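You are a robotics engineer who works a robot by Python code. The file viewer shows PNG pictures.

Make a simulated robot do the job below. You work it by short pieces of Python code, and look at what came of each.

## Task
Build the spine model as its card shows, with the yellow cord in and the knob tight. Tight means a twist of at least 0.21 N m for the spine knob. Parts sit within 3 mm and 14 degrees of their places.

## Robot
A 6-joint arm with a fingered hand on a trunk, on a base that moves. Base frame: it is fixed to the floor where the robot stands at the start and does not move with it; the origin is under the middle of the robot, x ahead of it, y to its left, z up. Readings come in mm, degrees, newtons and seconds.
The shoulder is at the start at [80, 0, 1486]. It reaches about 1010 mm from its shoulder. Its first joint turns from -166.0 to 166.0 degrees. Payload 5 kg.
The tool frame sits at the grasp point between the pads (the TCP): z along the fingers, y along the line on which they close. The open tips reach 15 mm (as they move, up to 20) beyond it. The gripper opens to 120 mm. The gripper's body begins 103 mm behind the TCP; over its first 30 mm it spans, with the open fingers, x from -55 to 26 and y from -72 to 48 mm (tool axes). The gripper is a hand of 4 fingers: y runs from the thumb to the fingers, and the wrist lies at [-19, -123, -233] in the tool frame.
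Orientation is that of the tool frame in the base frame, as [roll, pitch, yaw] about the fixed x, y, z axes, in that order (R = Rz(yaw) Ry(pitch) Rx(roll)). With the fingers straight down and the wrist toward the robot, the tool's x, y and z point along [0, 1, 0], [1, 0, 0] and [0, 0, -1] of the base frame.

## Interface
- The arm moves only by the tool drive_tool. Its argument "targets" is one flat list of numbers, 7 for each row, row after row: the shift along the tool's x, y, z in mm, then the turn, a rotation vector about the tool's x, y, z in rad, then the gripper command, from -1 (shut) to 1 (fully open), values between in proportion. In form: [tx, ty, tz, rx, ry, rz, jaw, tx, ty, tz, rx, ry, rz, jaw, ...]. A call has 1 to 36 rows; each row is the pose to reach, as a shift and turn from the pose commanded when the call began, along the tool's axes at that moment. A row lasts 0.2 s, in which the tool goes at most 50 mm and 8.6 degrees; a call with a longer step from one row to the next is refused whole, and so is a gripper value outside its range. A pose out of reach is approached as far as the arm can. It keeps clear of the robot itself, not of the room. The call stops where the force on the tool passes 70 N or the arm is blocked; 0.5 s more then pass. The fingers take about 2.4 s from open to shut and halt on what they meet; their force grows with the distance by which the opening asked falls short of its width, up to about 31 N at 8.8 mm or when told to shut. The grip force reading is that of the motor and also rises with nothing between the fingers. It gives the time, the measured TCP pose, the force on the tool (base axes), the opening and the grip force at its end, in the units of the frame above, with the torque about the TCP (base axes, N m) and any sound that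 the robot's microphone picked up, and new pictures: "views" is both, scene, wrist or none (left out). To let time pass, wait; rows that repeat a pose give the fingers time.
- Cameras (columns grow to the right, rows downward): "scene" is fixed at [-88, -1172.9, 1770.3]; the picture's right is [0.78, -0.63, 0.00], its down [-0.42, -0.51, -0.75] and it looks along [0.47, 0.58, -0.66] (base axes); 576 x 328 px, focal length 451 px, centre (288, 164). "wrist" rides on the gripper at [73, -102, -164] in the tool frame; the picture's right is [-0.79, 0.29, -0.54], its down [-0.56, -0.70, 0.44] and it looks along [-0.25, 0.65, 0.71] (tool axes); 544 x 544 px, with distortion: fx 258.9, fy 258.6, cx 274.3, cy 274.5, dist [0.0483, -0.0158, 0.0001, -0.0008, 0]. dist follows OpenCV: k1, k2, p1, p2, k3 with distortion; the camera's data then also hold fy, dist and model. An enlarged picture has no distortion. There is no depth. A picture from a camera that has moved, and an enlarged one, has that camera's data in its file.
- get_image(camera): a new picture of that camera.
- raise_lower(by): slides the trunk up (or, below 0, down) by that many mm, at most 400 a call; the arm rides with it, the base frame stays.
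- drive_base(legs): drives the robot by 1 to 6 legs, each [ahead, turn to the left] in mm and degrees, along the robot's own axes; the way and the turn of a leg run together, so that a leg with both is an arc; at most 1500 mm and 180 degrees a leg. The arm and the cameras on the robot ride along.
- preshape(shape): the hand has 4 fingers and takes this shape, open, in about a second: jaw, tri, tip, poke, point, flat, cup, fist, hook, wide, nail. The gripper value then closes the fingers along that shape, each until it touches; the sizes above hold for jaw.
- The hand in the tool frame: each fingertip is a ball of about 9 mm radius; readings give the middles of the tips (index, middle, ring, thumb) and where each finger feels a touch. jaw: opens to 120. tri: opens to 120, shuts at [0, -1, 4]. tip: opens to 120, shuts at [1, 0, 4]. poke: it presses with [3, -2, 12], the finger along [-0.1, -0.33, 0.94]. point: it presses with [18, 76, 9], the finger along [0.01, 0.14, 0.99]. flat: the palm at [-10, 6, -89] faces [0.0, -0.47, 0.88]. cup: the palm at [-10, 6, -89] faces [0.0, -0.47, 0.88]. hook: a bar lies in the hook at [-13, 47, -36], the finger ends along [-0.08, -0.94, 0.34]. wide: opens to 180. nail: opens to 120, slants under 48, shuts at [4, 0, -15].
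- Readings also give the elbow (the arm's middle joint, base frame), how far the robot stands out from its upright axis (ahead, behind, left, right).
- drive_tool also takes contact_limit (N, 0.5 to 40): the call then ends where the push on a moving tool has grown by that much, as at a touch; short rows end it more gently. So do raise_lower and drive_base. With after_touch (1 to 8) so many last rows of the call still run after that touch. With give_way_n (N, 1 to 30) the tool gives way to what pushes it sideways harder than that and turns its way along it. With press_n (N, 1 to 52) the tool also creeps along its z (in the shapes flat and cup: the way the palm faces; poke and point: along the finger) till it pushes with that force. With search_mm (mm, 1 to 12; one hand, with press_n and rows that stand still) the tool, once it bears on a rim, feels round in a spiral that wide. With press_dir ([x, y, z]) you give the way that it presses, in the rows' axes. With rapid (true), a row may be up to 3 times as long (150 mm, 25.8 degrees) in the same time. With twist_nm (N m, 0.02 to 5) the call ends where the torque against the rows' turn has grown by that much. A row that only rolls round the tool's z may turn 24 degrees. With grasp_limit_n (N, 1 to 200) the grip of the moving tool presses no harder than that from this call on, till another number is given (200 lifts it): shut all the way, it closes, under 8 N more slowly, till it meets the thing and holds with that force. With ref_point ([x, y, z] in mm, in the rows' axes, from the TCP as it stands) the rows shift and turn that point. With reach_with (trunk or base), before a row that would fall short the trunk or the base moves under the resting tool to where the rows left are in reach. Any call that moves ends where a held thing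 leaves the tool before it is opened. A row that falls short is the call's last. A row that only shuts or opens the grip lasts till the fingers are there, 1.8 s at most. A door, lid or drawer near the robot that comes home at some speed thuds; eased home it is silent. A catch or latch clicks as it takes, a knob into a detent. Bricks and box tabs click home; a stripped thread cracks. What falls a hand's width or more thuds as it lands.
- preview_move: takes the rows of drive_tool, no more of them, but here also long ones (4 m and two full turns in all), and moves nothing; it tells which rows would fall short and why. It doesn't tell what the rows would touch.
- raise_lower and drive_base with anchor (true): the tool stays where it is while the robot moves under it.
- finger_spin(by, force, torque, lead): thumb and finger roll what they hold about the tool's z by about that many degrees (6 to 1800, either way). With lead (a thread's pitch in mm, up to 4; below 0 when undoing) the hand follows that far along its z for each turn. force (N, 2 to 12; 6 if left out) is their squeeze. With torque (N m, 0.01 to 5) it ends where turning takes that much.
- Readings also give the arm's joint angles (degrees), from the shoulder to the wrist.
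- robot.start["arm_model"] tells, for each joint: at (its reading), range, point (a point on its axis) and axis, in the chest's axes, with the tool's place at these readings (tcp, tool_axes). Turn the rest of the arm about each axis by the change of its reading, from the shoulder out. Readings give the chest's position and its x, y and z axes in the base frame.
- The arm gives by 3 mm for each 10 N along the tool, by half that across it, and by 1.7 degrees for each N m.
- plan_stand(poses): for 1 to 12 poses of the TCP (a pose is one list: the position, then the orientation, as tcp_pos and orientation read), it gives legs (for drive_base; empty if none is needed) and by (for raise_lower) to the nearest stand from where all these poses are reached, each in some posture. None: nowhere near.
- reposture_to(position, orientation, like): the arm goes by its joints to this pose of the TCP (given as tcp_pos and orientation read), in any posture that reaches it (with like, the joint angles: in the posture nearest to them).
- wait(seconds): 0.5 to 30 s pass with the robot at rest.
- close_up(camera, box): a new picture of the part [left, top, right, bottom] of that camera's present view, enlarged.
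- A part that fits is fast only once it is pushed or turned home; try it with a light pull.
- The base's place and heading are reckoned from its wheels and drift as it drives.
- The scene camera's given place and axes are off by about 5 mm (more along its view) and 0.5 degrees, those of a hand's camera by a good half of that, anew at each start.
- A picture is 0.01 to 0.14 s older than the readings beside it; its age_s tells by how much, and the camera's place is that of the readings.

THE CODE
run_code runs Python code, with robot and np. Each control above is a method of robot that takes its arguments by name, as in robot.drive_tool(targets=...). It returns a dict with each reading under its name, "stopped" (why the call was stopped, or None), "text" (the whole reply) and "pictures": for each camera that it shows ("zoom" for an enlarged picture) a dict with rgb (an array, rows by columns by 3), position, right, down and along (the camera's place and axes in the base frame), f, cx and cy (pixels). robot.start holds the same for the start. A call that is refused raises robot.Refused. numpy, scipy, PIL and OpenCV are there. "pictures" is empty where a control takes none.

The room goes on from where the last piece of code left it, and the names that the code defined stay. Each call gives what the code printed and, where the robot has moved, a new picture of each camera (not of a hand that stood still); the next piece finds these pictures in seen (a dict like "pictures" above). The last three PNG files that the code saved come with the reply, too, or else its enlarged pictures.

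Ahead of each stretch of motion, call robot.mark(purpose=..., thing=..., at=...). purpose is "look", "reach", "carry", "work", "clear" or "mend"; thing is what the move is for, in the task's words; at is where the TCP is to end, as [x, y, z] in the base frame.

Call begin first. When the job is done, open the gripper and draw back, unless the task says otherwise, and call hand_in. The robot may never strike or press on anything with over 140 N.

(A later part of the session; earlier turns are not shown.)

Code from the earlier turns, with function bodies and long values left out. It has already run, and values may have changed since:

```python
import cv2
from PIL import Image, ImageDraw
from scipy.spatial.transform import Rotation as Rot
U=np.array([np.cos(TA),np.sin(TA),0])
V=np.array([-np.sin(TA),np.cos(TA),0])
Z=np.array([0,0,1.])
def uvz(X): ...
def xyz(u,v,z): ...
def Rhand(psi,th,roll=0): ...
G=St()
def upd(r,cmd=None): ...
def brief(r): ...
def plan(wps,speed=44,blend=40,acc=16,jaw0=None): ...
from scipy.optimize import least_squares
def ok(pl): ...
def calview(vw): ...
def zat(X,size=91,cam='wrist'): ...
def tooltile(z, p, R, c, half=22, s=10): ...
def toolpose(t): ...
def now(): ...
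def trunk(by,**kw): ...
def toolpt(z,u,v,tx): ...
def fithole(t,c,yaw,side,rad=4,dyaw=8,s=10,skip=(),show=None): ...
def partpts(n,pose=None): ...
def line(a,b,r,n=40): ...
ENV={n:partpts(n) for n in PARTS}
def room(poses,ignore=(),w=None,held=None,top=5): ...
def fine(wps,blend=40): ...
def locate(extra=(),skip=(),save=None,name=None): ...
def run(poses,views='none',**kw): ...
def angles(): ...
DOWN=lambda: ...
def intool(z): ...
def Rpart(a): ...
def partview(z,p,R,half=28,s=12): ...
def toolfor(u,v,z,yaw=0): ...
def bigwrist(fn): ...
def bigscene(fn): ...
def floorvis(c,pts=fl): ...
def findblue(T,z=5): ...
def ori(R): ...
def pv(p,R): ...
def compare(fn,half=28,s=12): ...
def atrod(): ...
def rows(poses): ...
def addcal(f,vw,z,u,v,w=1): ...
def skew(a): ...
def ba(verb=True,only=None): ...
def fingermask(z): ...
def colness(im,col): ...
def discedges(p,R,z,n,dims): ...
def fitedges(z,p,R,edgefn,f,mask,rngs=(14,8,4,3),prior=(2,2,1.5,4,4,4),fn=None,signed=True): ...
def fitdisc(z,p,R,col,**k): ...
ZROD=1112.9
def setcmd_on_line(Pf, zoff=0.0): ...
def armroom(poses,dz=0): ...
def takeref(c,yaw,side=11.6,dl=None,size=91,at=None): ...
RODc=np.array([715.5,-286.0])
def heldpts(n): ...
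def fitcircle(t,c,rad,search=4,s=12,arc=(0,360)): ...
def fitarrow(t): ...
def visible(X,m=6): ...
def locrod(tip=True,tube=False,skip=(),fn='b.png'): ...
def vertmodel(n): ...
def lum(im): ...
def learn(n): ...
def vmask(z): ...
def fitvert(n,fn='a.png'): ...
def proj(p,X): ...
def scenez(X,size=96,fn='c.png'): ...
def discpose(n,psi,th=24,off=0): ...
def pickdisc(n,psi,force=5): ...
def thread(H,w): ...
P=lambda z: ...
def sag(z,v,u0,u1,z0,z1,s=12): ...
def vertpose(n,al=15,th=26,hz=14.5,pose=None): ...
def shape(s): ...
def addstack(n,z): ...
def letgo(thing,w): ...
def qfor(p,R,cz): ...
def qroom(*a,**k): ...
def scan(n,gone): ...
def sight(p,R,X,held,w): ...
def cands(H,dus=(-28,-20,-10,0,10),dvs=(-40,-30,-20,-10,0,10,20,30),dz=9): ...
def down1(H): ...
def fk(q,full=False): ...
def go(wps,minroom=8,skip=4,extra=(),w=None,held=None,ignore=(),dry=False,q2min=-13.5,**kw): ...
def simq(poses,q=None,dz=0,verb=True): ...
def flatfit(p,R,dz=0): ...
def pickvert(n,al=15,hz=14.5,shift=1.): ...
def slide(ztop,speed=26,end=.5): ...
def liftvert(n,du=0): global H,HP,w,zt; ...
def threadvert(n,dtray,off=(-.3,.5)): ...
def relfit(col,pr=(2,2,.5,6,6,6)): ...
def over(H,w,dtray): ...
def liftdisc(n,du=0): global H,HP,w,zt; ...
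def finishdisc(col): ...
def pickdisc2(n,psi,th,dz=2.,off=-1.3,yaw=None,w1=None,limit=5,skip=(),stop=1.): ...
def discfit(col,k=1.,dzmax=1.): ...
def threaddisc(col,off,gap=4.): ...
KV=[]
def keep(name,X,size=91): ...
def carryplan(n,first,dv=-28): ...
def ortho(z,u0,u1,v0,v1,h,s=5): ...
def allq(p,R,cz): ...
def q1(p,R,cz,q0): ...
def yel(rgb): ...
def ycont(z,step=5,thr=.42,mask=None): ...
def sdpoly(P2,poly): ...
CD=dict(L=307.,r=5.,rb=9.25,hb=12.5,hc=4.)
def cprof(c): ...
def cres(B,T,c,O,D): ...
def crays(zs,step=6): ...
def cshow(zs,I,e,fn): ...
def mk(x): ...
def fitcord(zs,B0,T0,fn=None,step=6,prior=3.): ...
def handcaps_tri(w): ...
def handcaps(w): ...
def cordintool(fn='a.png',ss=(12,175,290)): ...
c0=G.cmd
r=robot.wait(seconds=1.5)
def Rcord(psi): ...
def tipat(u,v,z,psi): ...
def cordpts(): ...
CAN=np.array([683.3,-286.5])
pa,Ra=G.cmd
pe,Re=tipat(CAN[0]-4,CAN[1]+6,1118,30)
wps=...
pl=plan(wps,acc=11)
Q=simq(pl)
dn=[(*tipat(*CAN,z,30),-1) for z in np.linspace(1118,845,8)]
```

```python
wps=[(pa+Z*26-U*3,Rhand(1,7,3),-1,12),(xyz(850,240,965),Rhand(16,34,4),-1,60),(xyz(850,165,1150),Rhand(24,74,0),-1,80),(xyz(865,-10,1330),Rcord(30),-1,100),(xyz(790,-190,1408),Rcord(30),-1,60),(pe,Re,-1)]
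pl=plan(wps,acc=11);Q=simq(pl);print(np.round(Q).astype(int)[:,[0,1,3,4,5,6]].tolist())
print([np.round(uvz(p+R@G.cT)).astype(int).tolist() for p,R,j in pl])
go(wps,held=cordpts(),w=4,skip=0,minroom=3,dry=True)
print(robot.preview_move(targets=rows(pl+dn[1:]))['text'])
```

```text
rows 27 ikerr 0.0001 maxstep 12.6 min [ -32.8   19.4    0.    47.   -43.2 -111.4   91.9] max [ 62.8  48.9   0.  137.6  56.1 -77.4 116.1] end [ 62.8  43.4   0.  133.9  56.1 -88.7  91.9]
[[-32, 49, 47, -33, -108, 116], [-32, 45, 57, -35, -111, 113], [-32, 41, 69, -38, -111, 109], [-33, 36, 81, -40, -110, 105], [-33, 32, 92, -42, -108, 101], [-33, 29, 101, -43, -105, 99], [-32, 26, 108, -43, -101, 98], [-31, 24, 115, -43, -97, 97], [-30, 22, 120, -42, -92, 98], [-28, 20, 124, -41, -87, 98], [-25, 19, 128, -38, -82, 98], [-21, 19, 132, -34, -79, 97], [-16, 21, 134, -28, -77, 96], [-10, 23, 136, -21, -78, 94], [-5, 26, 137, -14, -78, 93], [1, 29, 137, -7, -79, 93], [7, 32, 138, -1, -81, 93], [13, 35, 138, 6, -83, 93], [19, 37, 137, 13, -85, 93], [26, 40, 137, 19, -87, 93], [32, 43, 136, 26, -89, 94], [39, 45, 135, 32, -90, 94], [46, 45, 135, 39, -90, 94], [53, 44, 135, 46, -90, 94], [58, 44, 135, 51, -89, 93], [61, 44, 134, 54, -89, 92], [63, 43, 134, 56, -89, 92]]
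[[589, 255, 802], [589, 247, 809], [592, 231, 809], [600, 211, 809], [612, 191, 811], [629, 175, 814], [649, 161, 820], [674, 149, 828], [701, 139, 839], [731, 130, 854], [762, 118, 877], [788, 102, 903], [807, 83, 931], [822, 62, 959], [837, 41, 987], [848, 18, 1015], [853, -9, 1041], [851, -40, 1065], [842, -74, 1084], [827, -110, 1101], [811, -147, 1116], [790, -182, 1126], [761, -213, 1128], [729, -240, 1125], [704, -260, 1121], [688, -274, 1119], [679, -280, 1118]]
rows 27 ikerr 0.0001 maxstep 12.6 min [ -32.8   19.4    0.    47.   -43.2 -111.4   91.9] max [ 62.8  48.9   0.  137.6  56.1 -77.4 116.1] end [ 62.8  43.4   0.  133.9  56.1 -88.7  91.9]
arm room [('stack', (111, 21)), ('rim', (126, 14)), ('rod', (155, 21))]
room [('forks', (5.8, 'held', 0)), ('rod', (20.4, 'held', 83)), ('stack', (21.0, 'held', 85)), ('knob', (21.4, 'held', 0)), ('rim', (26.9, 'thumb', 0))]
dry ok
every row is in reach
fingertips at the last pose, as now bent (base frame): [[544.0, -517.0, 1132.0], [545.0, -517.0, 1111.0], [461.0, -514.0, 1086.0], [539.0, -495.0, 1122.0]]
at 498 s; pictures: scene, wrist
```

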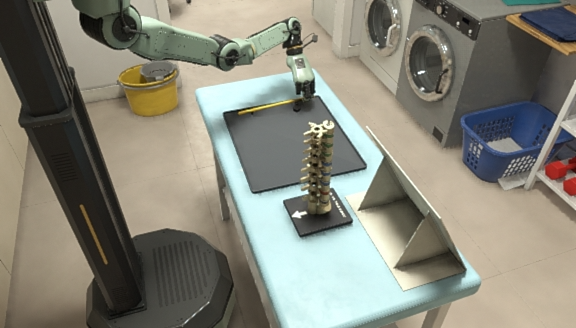

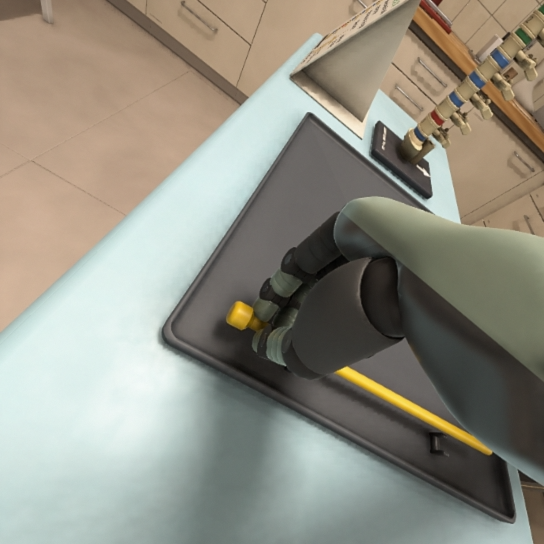

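```python
if go(wps,held=cordpts(),w=4,skip=0,minroom=3):
    now();cordintool(ss=(12,160,250));scenez(xyz(690,-286,1115),96,'b.png')
```

```text
rows 27 ikerr 0.0001 maxstep 12.6 min [ -32.8   19.4    0.    47.   -43.2 -111.4   91.9] max [ 62.8  48.9   0.  137.6  56.1 -77.4 116.1] end [ 62.8  43.4   0.  133.9  56.1 -88.7  91.9]
arm room [('stack', (111, 21)), ('rim', (126, 14)), ('rod', (155, 21))]
room [('forks', (5.8, 'held', 0)), ('rod', (20.4, 'held', 83)), ('stack', (21.0, 'held', 85)), ('knob', (21.4, 'held', 0)), ('rim', (26.9, 'thumb', 0))]
t 503.8 uvz [ 676.6 -282.5 1393. ] ori [-58.5, -85.9, -111.6] F [-0.7, 0.2, 0.5] T [-0.03, 0.0, 0.03] w 2.4 gf 16.2 q [62.1, 43.9, 0.0, 133.8, 55.3, -89.1, 92.0] stopped None
    fingertips: [[11.6, 8.1, 4.9], [-13.0, 10.3, 4.9], [-33.4, -5.2, -78.8], [0.7, -12.3, 4.8]]
    touch: [[10.6, 4.5, 7.9], [-11.9, 3.7, 5.0], -, [-0.2, -6.0, 6.1]]
    joints allow a turn about the tool's z of: [40.0, -200.0]
cmd [ 673.8 -284.1 1392.5] read [ 676.6 -282.5 1393. ] cam [ 678.3 -284.7 1394.5] rot cam-cmd [-0.1, 0.22, 0.08]
cord bead [ 687.1 -281.2 1427.5] tip [ 657.5 -275.7 1121.5] med 0.022 n 550
in tool: bead [32.7 -0.6 10.6] tip [-272.9   -1.8  -23.4] at x=12,0,-12 [[12.0, -0.7, 8.3], [0.0, -0.8, 7.0], [-12.4, -0.8, 5.6]]
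at 504 s; pictures: scene, wrist, a.png, b.png
```

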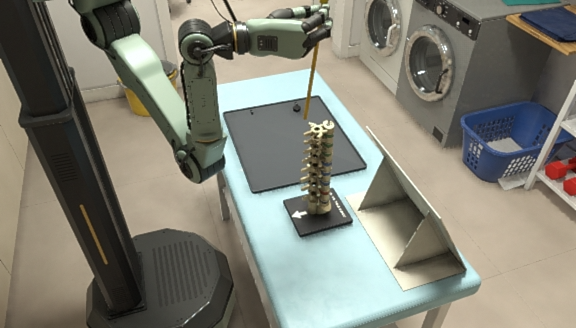

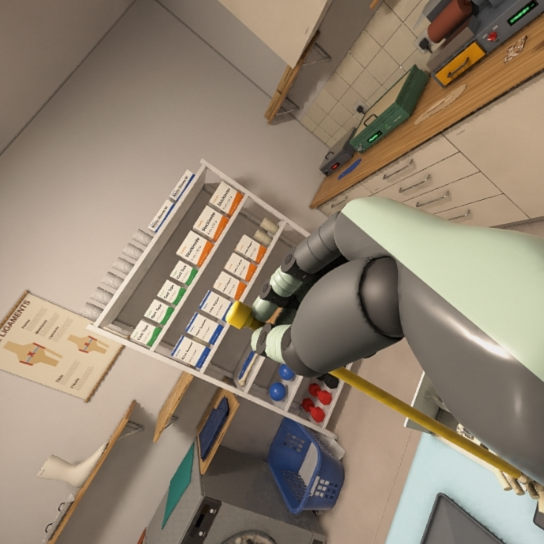

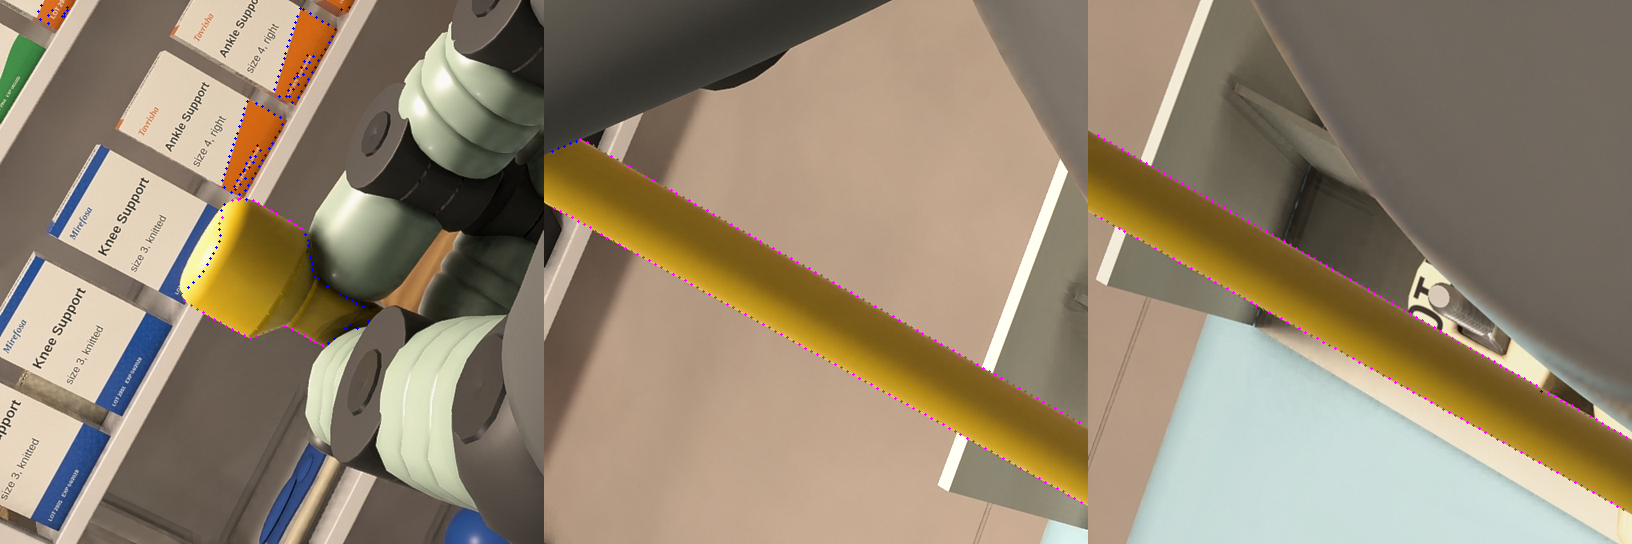

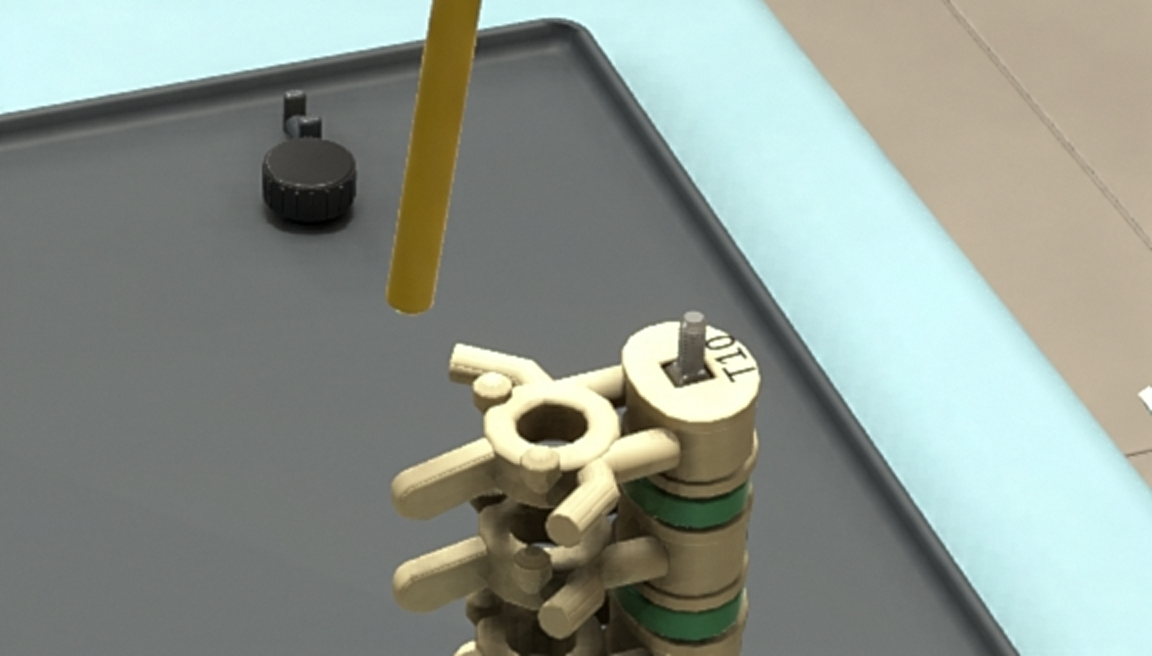

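```python
TIPX=xyz(*RODc,ZROD)
def shiftto(z,X,Y):
    z=dict(z);d=Y-z['position'];d/=np.linalg.norm(d);e=X-Y;e-=d*(e@d);return e
zS=zat(xyz(690,-286,1115),96,'scene');cS,im1=fitcircle(zS,(*RODc,ZROD),2.05);dS=shiftto(zS,TIPX,xyz(*cS));print('scene',cS,uvz(dS))
zW=zat(TIPX,91);cW,im2=fitcircle(zW,(*RODc,ZROD),2.05);dW=shiftto(zW,TIPX,xyz(*cW));print('wrist',cW,uvz(dW))
zT=KV[-1][1]
def sh(z,d): z=dict(z);z['position']=z['position']+d;return z
Image.fromarray(np.hstack([im1,im2])).save('a.png')
Image.fromarray(np.hstack([ortho(z,660,725,-312,-262,1094,11) for z in(zT,sh(zS,dS))])).save('b.png')
```

```text
scene [ 715.9 -285.4 1112.9] [-0.2 -0.2 -0.3]
wrist [ 715.4 -287.2 1112.9] [0.1 1.2 0.1]
at 504 s; pictures: a.png, b.png
```

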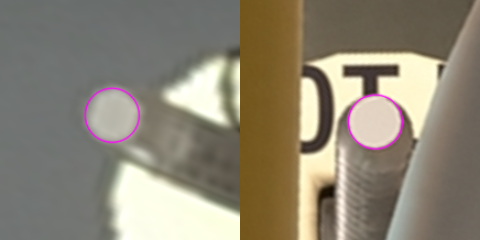

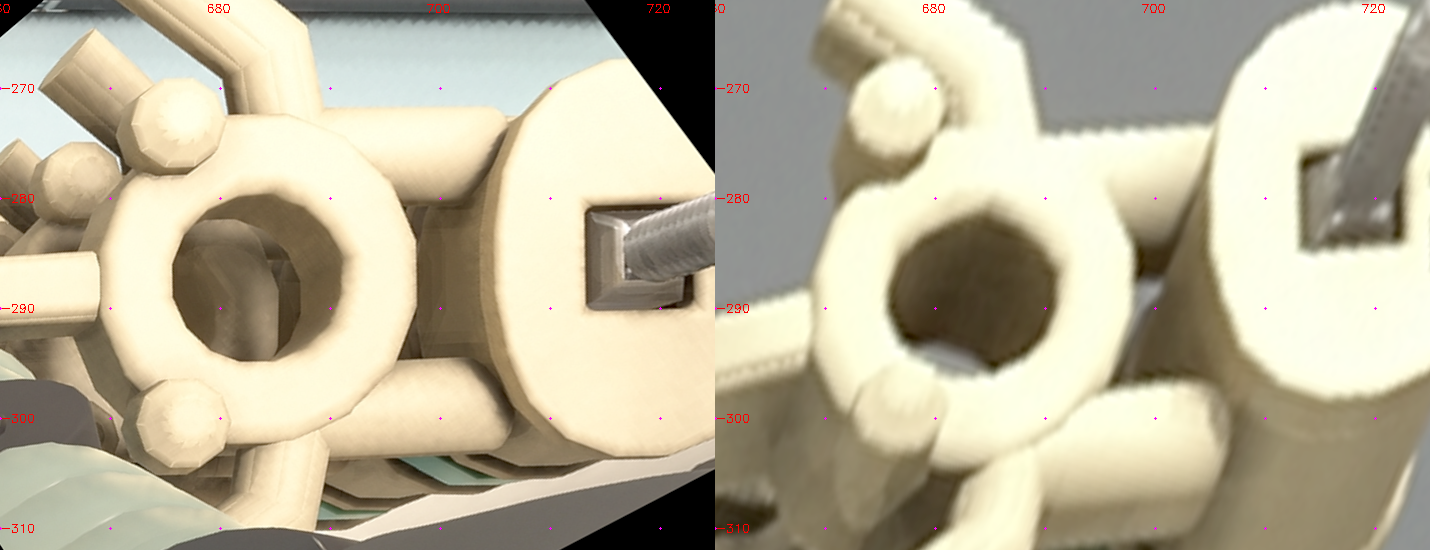

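```python
CAN=np.array([684.2,-286.6]);ZRING=1092.3
def fitcord2(zw,zsc,B0,T0,dW,fn=None,free=1.5):
    Ow,Dw,Iw=crays(zw,7);Os,Ds,Is=crays([sh(z,dS) for z in zsc],4)
    d0=(T0-B0)/np.linalg.norm(T0-B0);e1=np.cross(d0,[.3,.5,.1]);e1/=np.linalg.norm(e1);e2=np.cross(d0,e1)
    k=np.abs(cres(B0,T0,CD,Os,Ds))<8;Os,Ds,Is=Os[k],Ds[k],Is[k]
    k=np.abs(cres(B0,T0,CD,Ow+dW,Dw))<5;Ow,Dw,Iw=Ow[k],Dw[k],Iw[k]
    rd=TIPX-zw[0]['position'];rd/=np.linalg.norm(rd);Wt=np.outer(rd,rd)/1.5+(np.eye(3)-np.outer(rd,rd))/free
    def mk(x): B=B0+x[:3];d=d0+(e1*x[3]+e2*x[4])/300;return B,B+d/np.linalg.norm(d)*CD['L'],CD
    x=np.zeros(8)
    for fs in(2,.6,.25): x=least_squares(lambda x:np.r_[cres(*mk(x),Ow+dW+x[5:],Dw),cres(*mk(x),Os,Ds)*.6,Wt@x[5:]*.25],x,loss='cauchy',f_scale=fs).x
    ew,es=cres(*mk(x),Ow+dW+x[5:],Dw),cres(*mk(x),Os,Ds);B,T,_=mk(x);G.dl=dW+x[5:];G.wp=G.tp+G.dl
    G.cB=G.tR.T@(B-G.wp);G.cT=G.tR.T@(T-G.wp);d=(G.cT-G.cB)/CD['L']
    print('bead',uvz(B),'tip',uvz(T),'med',round(float(np.median(abs(ew))),3),round(float(np.median(abs(es))),3),len(ew),len(es),'dl',uvz(G.dl))
    print('in tool: bead',G.cB,'tip',G.cT,'at x=12,0,-12',[np.round(G.cB+d*(x-G.cB[0])/d[0],1).tolist() for x in(12,0,-12.4)])
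    if fn: cshow(zsc,Is,es,fn)
    return B,T
B0=G.tp+G.tR@G.cB+dW;T0=G.tp+G.tR@G.cT+dW
zw=G.zs+[zat(T0,91)];zsc=[zS,zat(T0*.55+B0*.45,96,'scene'),zat(T0*.2+B0*.8,96,'scene')]
B_,T_=fitcord2(zw,zsc,B0,T0,dW,'a.png',free=.3)
Image.fromarray(zw[-1]['rgb']).save('b.png')
```

```text
bead [ 687.7 -278.9 1427.1] tip [ 656.1 -273.4 1121.3] med 0.026 0.217 508 318 dl [-0.4  2.3 -0.1]
in tool: bead [32.4 -0.1 11.4] tip [-273.    -2.4  -24.3] at x=12,0,-12 [[12.0, -0.3, 9.0], [0.0, -0.4, 7.6], [-12.4, -0.5, 6.2]]
at 504 s; pictures: a.png, b.png
```

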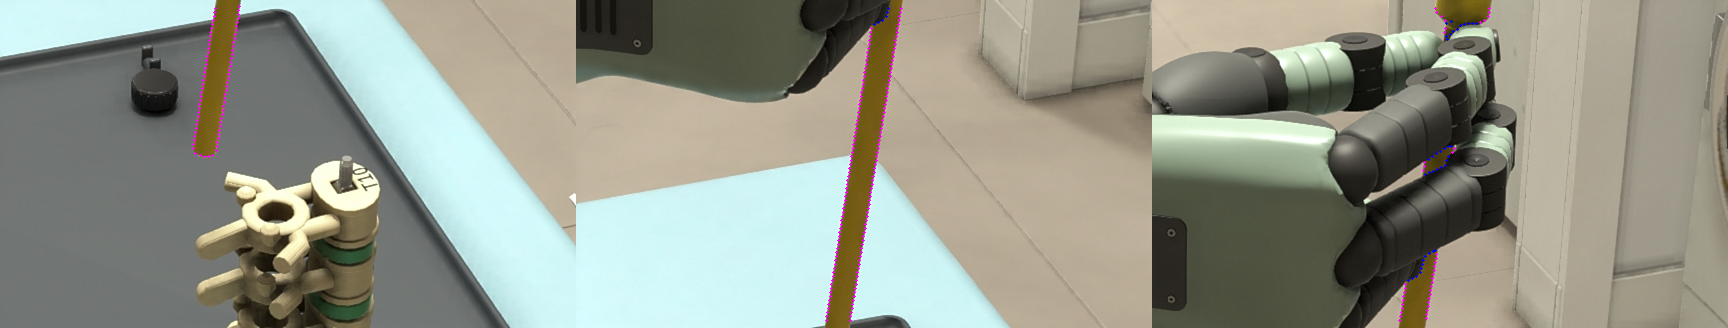

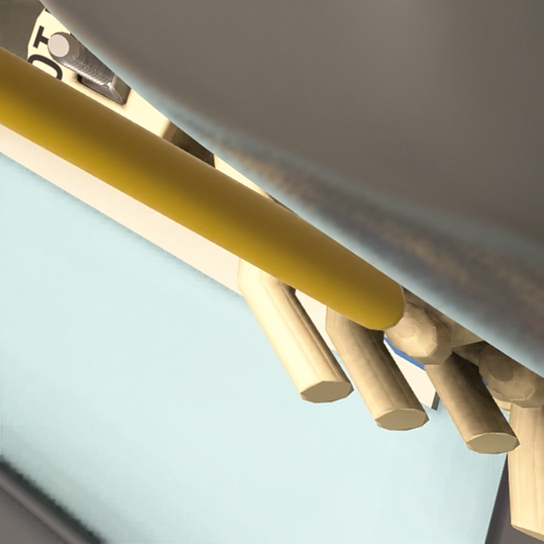

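```python
lean=(T_-B_)*np.array([1,1,0]);G.cT=G.cT+G.tR.T@lean*.06
G.cmd=(G.wp.copy(),G.tR.copy())
wps=[(*tipat(CAN[0]-3,CAN[1]+1.5,1110,30),-1,6),(*tipat(*CAN,1099,30),-1)]
pl=plan(wps,speed=12,acc=5);print([np.round(uvz(p+R@G.cT),1).tolist() for p,R,j in pl]);simq(pl)
def cordfix(fn='a.png'):
    now();zW=zat(TIPX,91);cW,im2=fitcircle(zW,(*RODc,ZROD),2.05);print('rod tip by wrist',cW)
    B0=G.tp+G.tR@G.cB+G.dl;T0=G.tp+G.tR@G.cT+G.dl
    G.zw=[zat(B0*(1-t)+T0*t-G.dl,110 if t<.1 else 91) for t in(.04,.52,.8,1)]
    G.zsc=[zat(xyz(690,-286,1115),96,'scene'),zat(T0*.55+B0*.45,96,'scene')]
    B,T=fitcord2(G.zw,G.zsc,B0,T0,G.dl,None,free=1.)
    Image.fromarray(np.hstack([G.zw[-1]['rgb'],cv2.resize(G.zsc[0]['rgb'],(955,544),interpolation=cv2.INTER_CUBIC)])).save(fn);return B,T
if ok(pl):
    run(pl);B_,T_=cordfix()
```

```text
[[657.3, -274.4, 1119.8], [663.5, -277.2, 1117.0], [671.0, -280.5, 1113.9], [678.6, -283.9, 1110.7], [683.1, -286.0, 1103.1], [684.2, -286.6, 1099.0]]
rows 6 ikerr 0.0001 maxstep 2.7 min [ 62.2  36.2   0.  133.4  55.5 -88.   85. ] max [ 62.5  43.2   0.  133.9  56.5 -78.2  91.5] end [ 62.2  36.2   0.  133.4  56.5 -78.2  85. ]
t 505.4 uvz [ 678.5 -291.2 1373.8] ori [5.3, -82.9, -175.7] F [0.0, -0.3, 0.1] T [0.01, 0.0, -0.01] w 1.7 gf 16.0 q [61.9, 36.2, 0.0, 133.3, 56.2, -78.1, 84.9] stopped None
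    fingertips: [[12.1, 8.9, 4.4], [-10.6, 10.2, 4.8], [-33.4, -5.2, -78.8], [0.7, -12.3, 4.8]]
    touch: [[11.3, 2.6, 8.5], [-11.2, 4.6, 5.7], -, [0.5, -5.6, 7.7]]
    joints allow a turn about the tool's z of: [60.0, -200.0]
cmd [ 678.  -290.8 1373.2] read [ 678.5 -291.2 1373.8] cam [ 680.  -293.2 1372.6] rot cam-cmd [0.0, 0.08, -0.13]
rod tip by wrist [ 714.6 -286.7 1112.9]
bead [ 704.1 -244.6 1372.5] tip [ 711.8 -252.5 1065.2] med 0.026 0.059 469 230 dl [ 19.   43.5 -33.7]
in tool: bead [32.6 -1.5 10.9] tip [-272.9    6.   -23.1] at x=12,0,-12 [[12.0, -1.0, 8.6], [0.0, -0.7, 7.2], [-12.4, -0.4, 5.9]]
at 505 s; pictures: scene, wrist, a.png
```

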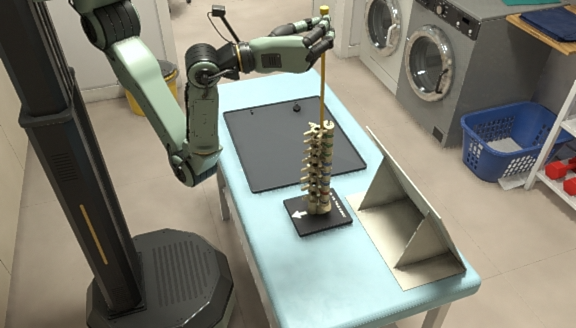

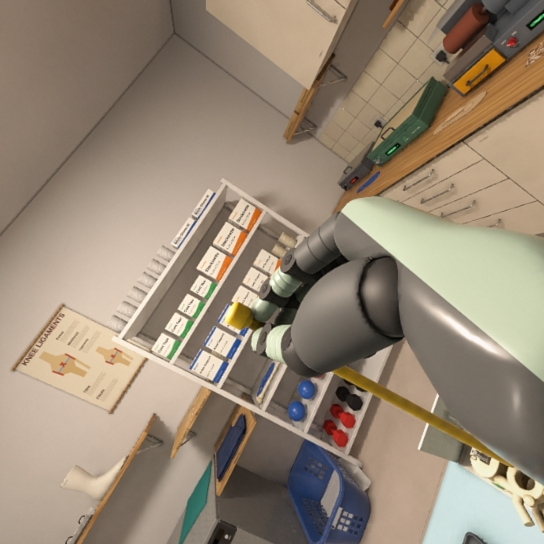

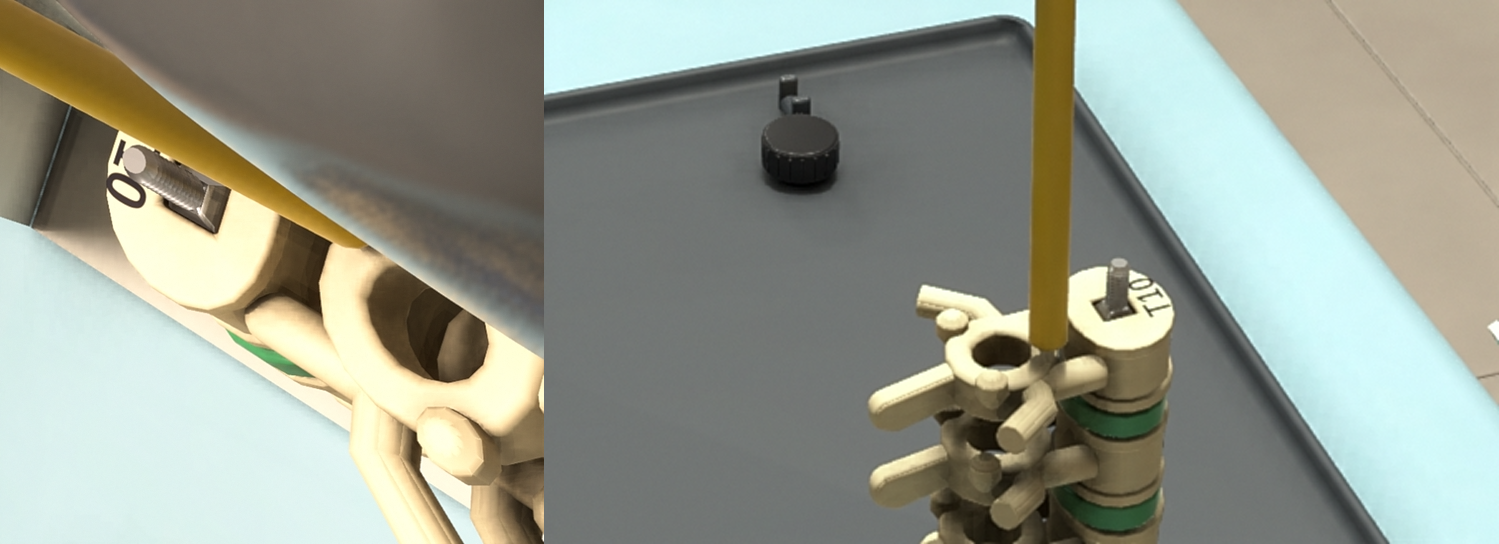

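```python
def fitcord2(zw,zsc,B0,T0,dW,fn=None,free=1.5):
    Ow,Dw,Iw=crays(zw,7);Os,Ds,Is=crays([sh(z,dS) for z in zsc],4)
    d0=(T0-B0)/np.linalg.norm(T0-B0);e1=np.cross(d0,[.3,.5,.1]);e1/=np.linalg.norm(e1);e2=np.cross(d0,e1)
    k=np.abs(cres(B0,T0,CD,Os,Ds))<14;Os,Ds,Is=Os[k],Ds[k],Is[k]
    k=np.abs(cres(B0,T0,CD,Ow+dW,Dw))<12;Ow,Dw,Iw=Ow[k],Dw[k],Iw[k]
    rd=TIPX-zw[0]['position'];rd/=np.linalg.norm(rd);Wt=np.outer(rd,rd)/1.5+(np.eye(3)-np.outer(rd,rd))/free
    def mk(x): B=B0+x[:3];d=d0+(e1*x[3]+e2*x[4])/300;return B,B+d/np.linalg.norm(d)*CD['L'],CD
    x=np.zeros(8);rb=lambda e,s:np.sign(e)*s*np.sqrt(np.log1p((e/s)**2))
    for fs in(2,.6,.25): x=least_squares(lambda x:np.r_[rb(cres(*mk(x),Ow+dW+x[5:],Dw),fs),rb(cres(*mk(x),Os,Ds),fs)*.6,Wt@x[5:]*.8],x).x
    ew,es=cres(*mk(x),Ow+dW+x[5:],Dw),cres(*mk(x),Os,Ds);B,T,_=mk(x);G.dl=dW+x[5:];G.wp=G.tp+G.dl
    G.cB=G.tR.T@(B-G.wp);G.cT=G.tR.T@(T-G.wp);d=(G.cT-G.cB)/CD['L']
    print('bead',uvz(B),'tip',uvz(T),'med',round(float(np.median(abs(ew))),3),round(float(np.median(abs(es))),3),len(ew),len(es),'dl',uvz(G.dl))
    print('in tool: bead',G.cB,'tip',G.cT,'at x=12,0,-12',[np.round(G.cB+d*(x-G.cB[0])/d[0],1).tolist() for x in(12,0,-12.4)])
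    if fn: cshow(zsc,Is,es,fn)
    return B,T
def cordfix(fn='a.png',ts=(.04,.52,.8,1),tip=True):
    now();dW=G.dl
    if tip: zW=zat(TIPX,91);cW,im2=fitcircle(zW,(*RODc,ZROD),2.05);dW=shiftto(zW,TIPX,xyz(*cW));print('rod tip by wrist',cW,uvz(dW))
    B0=G.tp+G.tR@G.cB+dW;T0=G.tp+G.tR@G.cT+dW
    G.zw=[zat(B0*(1-t)+T0*t-dW,110 if t<.1 else 91) for t in ts]
    G.zsc=[zat(xyz(690,-286,1115),96,'scene'),zat(T0*.55+B0*.45,96,'scene')]
    B,T=fitcord2(G.zw,G.zsc,B0,T0,dW,None,free=.4)
    Image.fromarray(np.hstack([G.zw[-1]['rgb'],cv2.resize(G.zsc[0]['rgb'],(955,544),interpolation=cv2.INTER_CUBIC)])).save(fn);return B,T
B_,T_=cordfix();print(G.r['time_s'],robot.get_image(camera='scene')['text'])
```

```text
cmd [ 678.  -290.8 1373.2] read [ 678.5 -291.2 1373.8] cam [ 680.  -293.2 1372.6] rot cam-cmd [0.0, 0.08, -0.13]
rod tip by wrist [ 714.7 -286.7 1112.9] [0.5 0.7 0.4]
bead [ 685.1 -287.4 1407. ] tip [ 693.  -295.2 1099.7] med 0.026 0.229 491 265 dl [0.2 0.8 0.8]
in tool: bead [32.6 -1.6 10.7] tip [-273.     6.   -23.1] at x=12,0,-12 [[12.0, -1.1, 8.4], [0.0, -0.8, 7.1], [-12.4, -0.5, 5.7]]
505.4 taken
at 505 s; pictures: a.png
```

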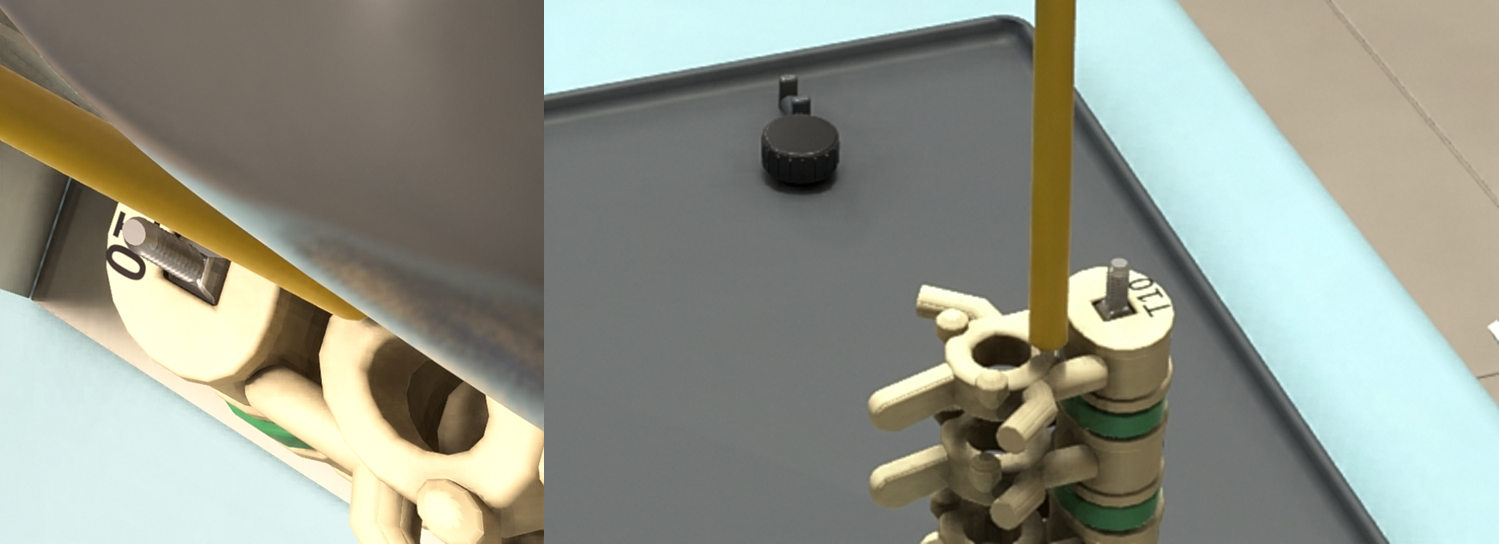

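```python
G.cmd=(G.wp.copy(),G.tR.copy())
pl=plan([(*tipat(*CAN,1096.5,30),-1)],speed=8,acc=5);print(len(pl))
run(pl);B_,T_=cordfix(tip=False)
```

```text
3
t 506.3 uvz [ 677.1 -290.7 1369.3] ori [-11.4, -83.3, -158.8] F [0.5, 0.5, 0.4] T [-0.06, -0.01, 0.01] w 1.6 gf 16.1 q [62.2, 36.7, 0.0, 133.5, 56.3, -80.1, 86.8] stopped None
    fingertips: [[12.1, 8.9, 4.4], [-10.6, 10.2, 4.8], [-33.4, -5.2, -78.8], [0.7, -12.3, 4.8]]
    touch: [[11.4, 2.9, 8.3], [-10.9, 3.7, 7.1], -, [0.4, -5.8, 7.2]]
    joints allow a turn about the tool's z of: [60.0, -200.0]
cmd [ 678.5 -290.8 1370.4] read [ 677.1 -290.7 1369.3] cam [ 677.9 -291.  1370.7] rot cam-cmd [0.09, -0.32, 0.13]
bead [ 684.5 -286.  1405. ] tip [ 685.5 -285.9 1097.5] med 0.026 0.18 499 262 dl [0.2 0.8 0.7]
in tool: bead [32.5 -1.2 11.5] tip [-273.     6.3  -23. ] at x=12,0,-12 [[12.0, -0.7, 9.2], [0.0, -0.4, 7.8], [-12.4, -0.1, 6.4]]
at 506 s; pictures: scene, wrist, a.png
```

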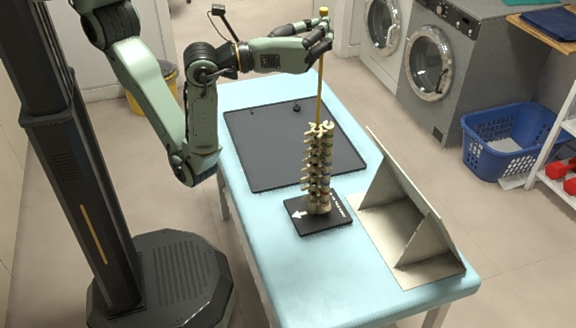

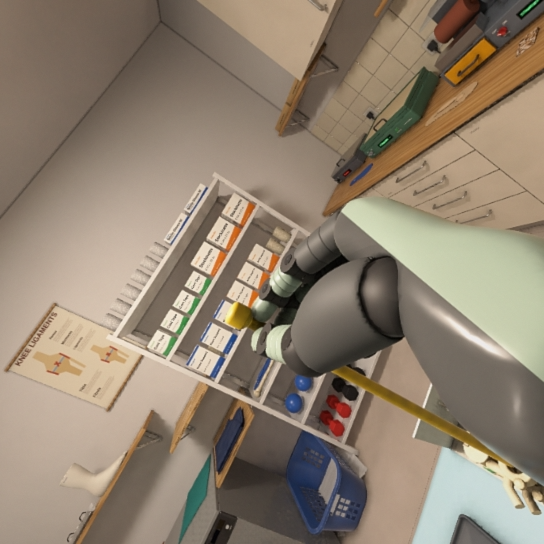

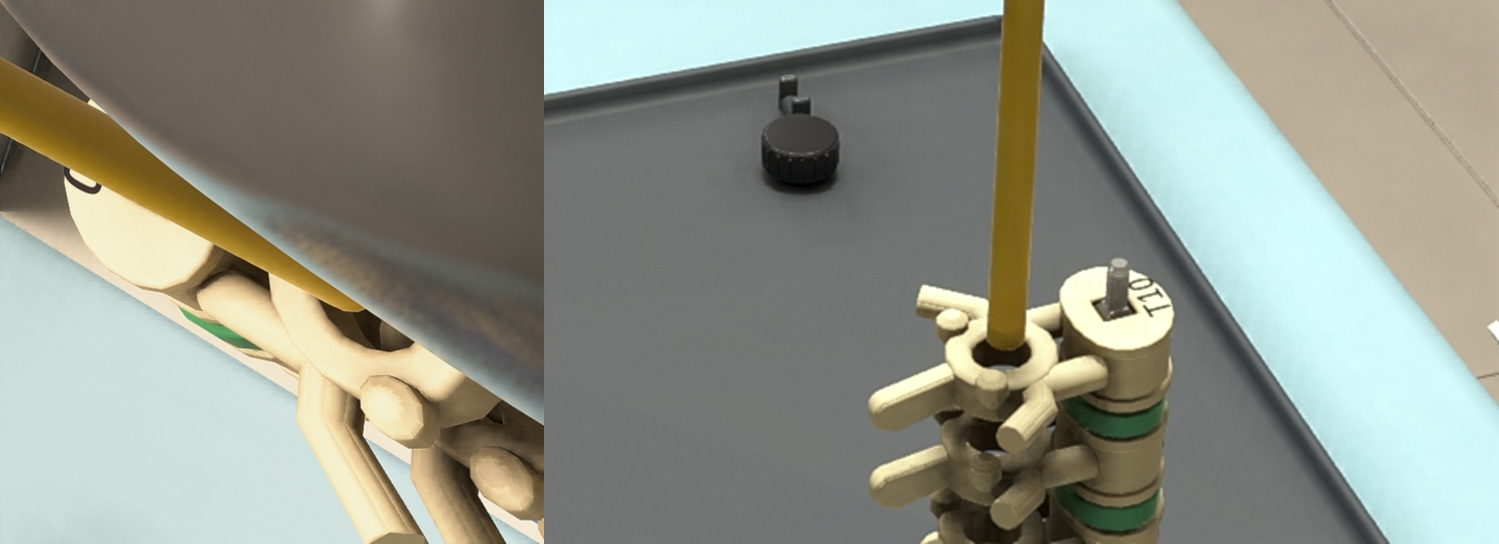

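```python
G.cmd=(G.wp.copy(),G.tR.copy());pa,Ra=G.cmd
zs_=[1093,1088,1080]+list(np.linspace(1080,875,15)[1:])
pl=[(pa+Z*(z-1097.5)+(-U*.8-V*.6)*min(1,(i+1)/1),Ra,-1) for i,z in enumerate(zs_)]
robot.mark(purpose='carry',thing='yellow cord',at=list(pl[-1][0]-Z*30))
if ok(pl):
    r=run(pl,contact_limit=3);now()
    scenez(xyz(690,-286,1095),96,'a.png');scenez(xyz(690,-286,880),96,'b.png')
```

```text
t 508.5 uvz [ 676.2 -291.4 1337.8] ori [-11.4, -83.3, -158.8] F [0.6, 0.7, 1.1] T [-0.01, -0.01, -0.01] w 2.2 gf 16.4 q [62.3, 31.7, 0.0, 133.5, 57.3, -77.4, 82.5] stopped stopped in row 5: the force on the tool changed by as much as was asked; the commanded pose now lies on the row's line, as far along as the tool got
    fingertips: [[12.1, 8.9, 4.4], [-11.4, 10.9, 5.4], [-33.4, -5.2, -78.8], [-0.5, -12.0, 3.1]]
    touch: [[11.0, 3.0, 7.8], [-10.2, 4.0, 5.9], -, [-0.4, -4.8, 6.9]]
    joints allow a turn about the tool's z of: [60.0, -190.0]
    stopped in row 5: the force on the tool changed by as much as was asked; the commanded pose now lies on the row's line, as far along as the tool got
cmd [ 676.2 -291.4 1337.8] read [ 676.2 -291.4 1337.8] cam [ 676.6 -292.1 1338.8] rot cam-cmd [-0.05, 0.1, 0.02]
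at 508 s; pictures: scene, wrist, a.png, b.png
```

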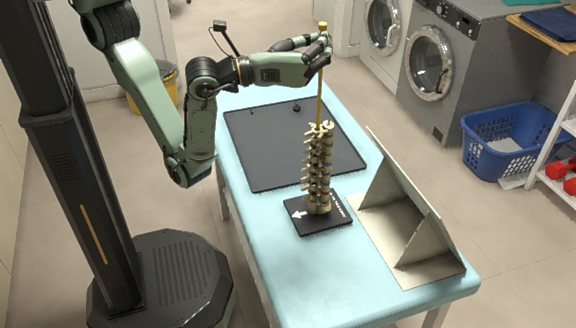

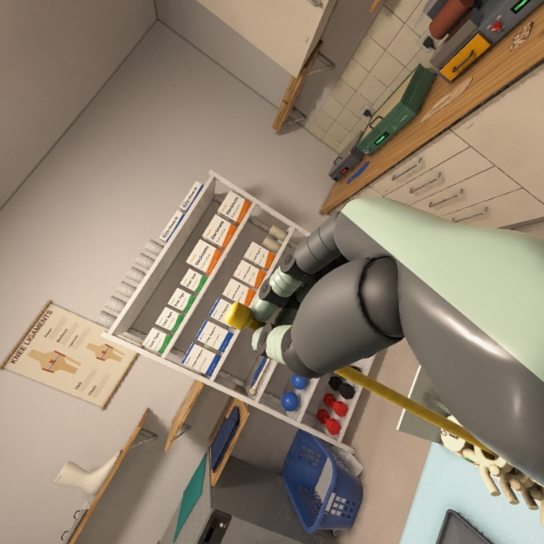

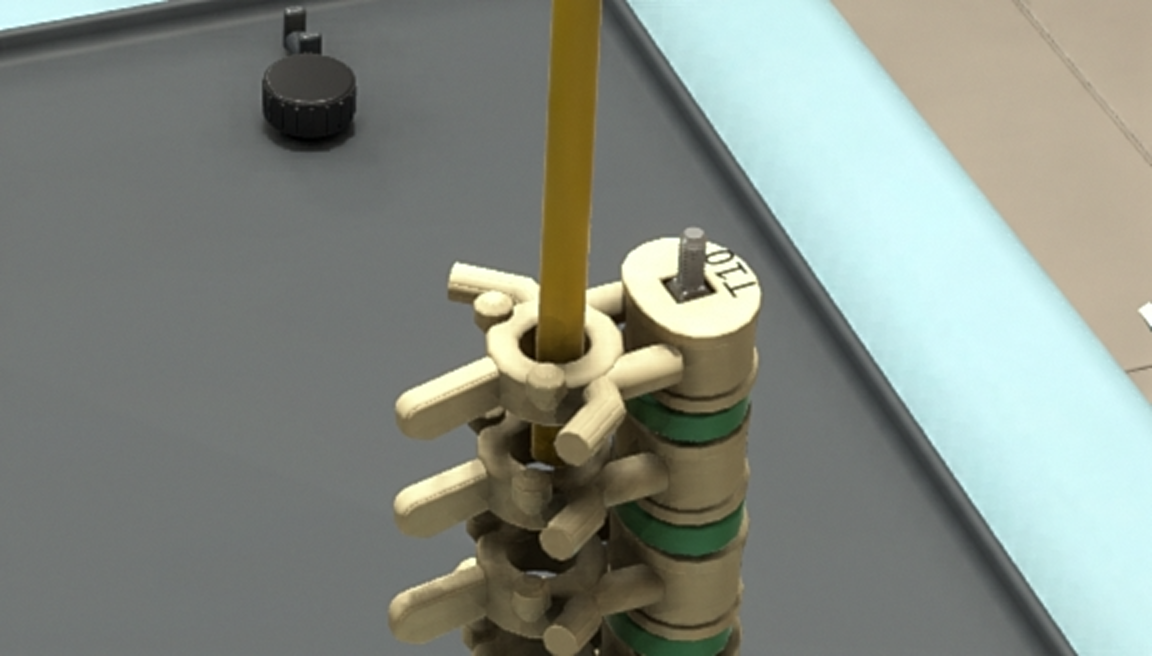

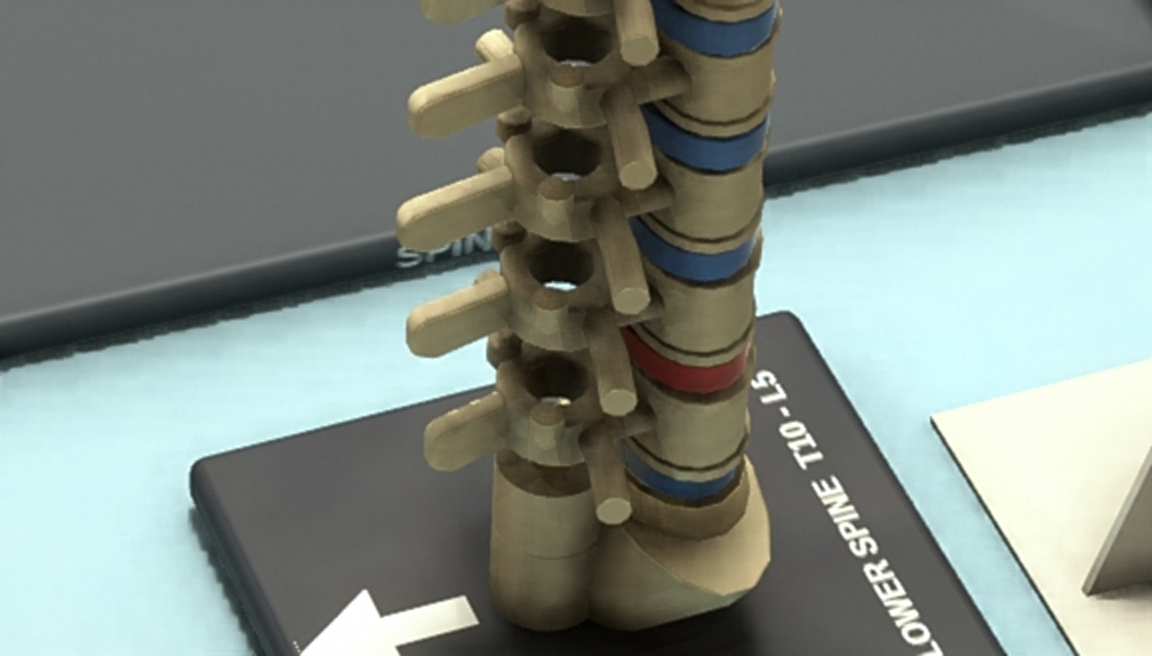

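```python
B_,T_=cordfix(tip=False,ts=(.04,.52,.7,.88))
zS2=sh(zat(xyz(684,-286,1070),96,'scene'),dS)
Image.fromarray(np.hstack([ortho(zS2,660,715,-312,-262,h,11) for h in(1092.3,1063.5,1033.5)])).save('b.png')
cW,im2=fitcircle(zat(TIPX,91),(*RODc,ZROD),2.05);print(cW);Image.fromarray(im2).save('c.png')
```

```text
cmd [ 676.2 -291.4 1337.8] read [ 676.2 -291.4 1337.8] cam [ 676.6 -292.1 1338.8] rot cam-cmd [-0.05, 0.1, 0.02]
bead [ 683.7 -287.  1372.6] tip [ 685.1 -289.8 1065.1] med 0.043 0.153 513 280 dl [0.7 0.7 0.2]
in tool: bead [32.5 -1.3 11.4] tip [-272.9    9.   -23.6] at x=12,0,-12 [[12.0, -0.6, 9.1], [0.0, -0.2, 7.7], [-12.4, 0.2, 6.3]]
[ 715.4 -283.1 1112.9]
at 508 s; pictures: a.png, b.png, c.png
```

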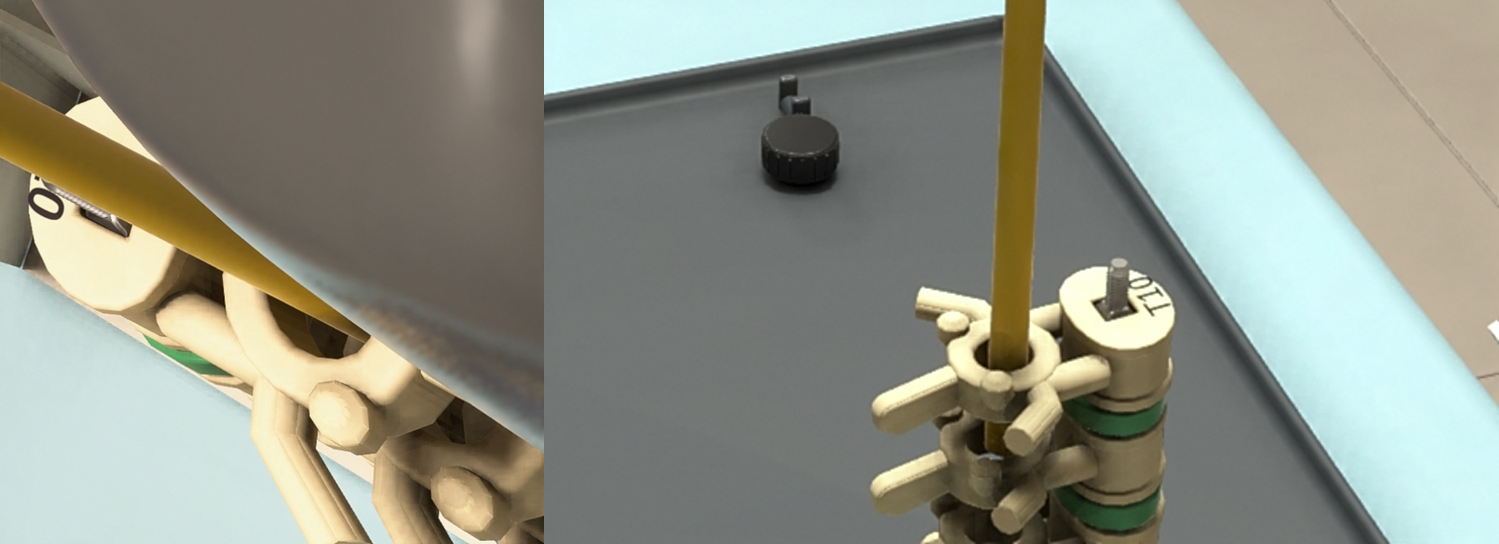

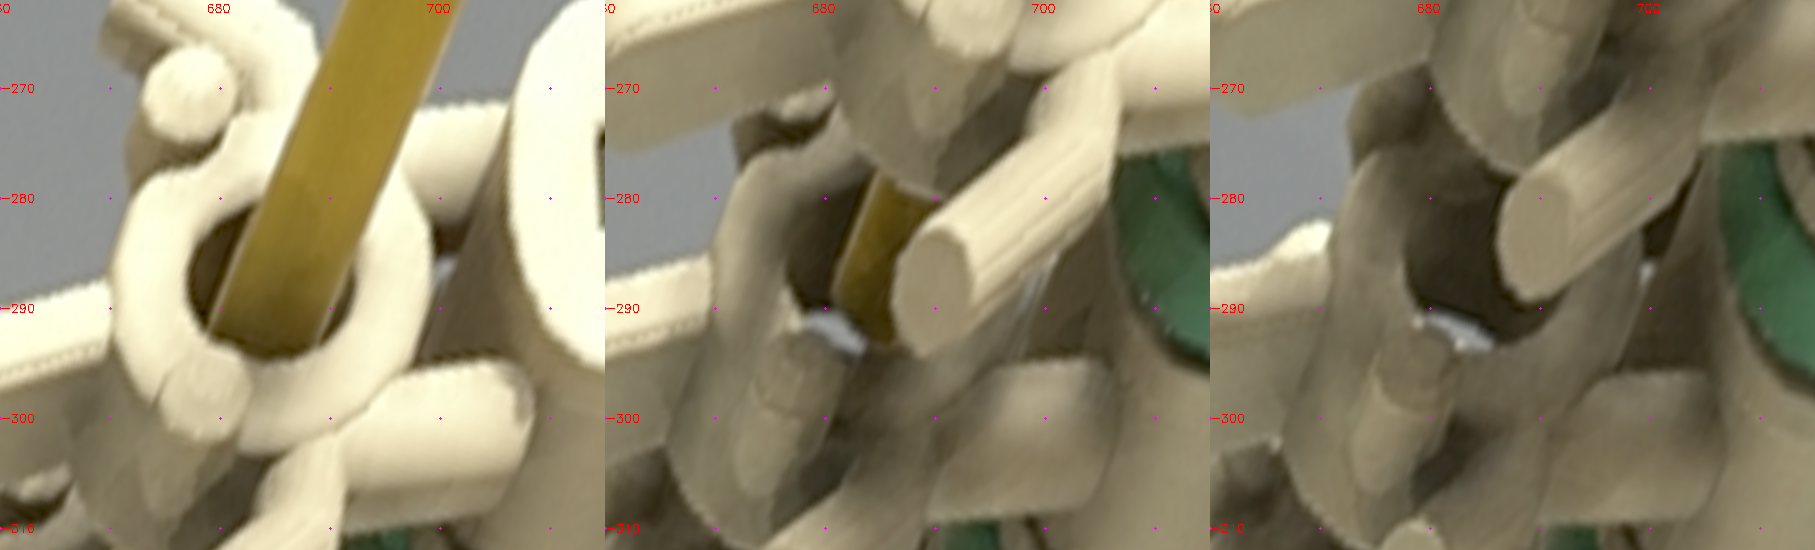

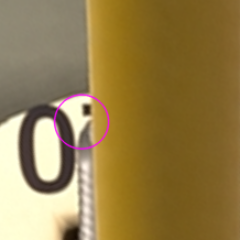

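```python
def feed(dtip,zend,ztip,dh=(0,0),lift=1.8):
    G.cmd=(G.wp.copy(),G.tR.copy());pa,Ra=G.cmd;Lh=(pa-xyz(0,0,ztip))[2]
    dh=U*dh[0]+V*dh[1];dt=U*dtip[0]+V*dtip[1]-dh;Rn=Rot.from_rotvec(np.cross(-Z,dt)/Lh).as_matrix()@Ra;pn=pa+dh
    n=int(np.ceil((ztip-5-zend)/15));pl=([(pa+Z*lift,Ra,-1),(pn+Z*lift,Rn,-1)] if lift else [])+[(pn+Z*(z-ztip),Rn,-1) for z in np.linspace(ztip-5,zend,n+1)]
    if not ok(pl): return
    r=run(pl,contact_limit=3);now();print('tip z about',round(ztip+(G.tp+G.dl-pa)[2],1));return r
r=feed((-1.6,4.2),875,1065,dh=(.3,.3))
scenez(xyz(690,-286,1060),96,'a.png');scenez(xyz(690,-286,900),96,'b.png')
```

```text
t 516.5 uvz [ 675.8 -290.7 1166.1] ori [-18.0, -83.2, -152.1] F [0.7, -0.4, 0.1] T [0.02, -0.05, -0.01] w 0.0 gf 9.9 q [62.4, 9.7, 0.0, 126.5, 66.3, -63.8, 56.1] stopped stopped in row 16: the held thing left the tool; the commanded pose is now the measured one
    fingertips: [[10.7, 2.7, 3.2], [-12.1, 2.0, 1.4], [-33.4, -5.2, -78.8], [-0.2, 5.0, -3.0]]
    joints allow a turn about the tool's z of: [80.0, -160.0]
    stopped in row 16: the held thing left the tool; the commanded pose is now the measured one
cmd [ 675.8 -290.7 1166.1] read [ 675.8 -290.7 1166.1] cam [ 675.5 -292.7 1168.2] rot cam-cmd [-0.11, -0.05, -0.08]
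tip z about 894.4
at 517 s; pictures: scene, wrist, a.png, b.png
```

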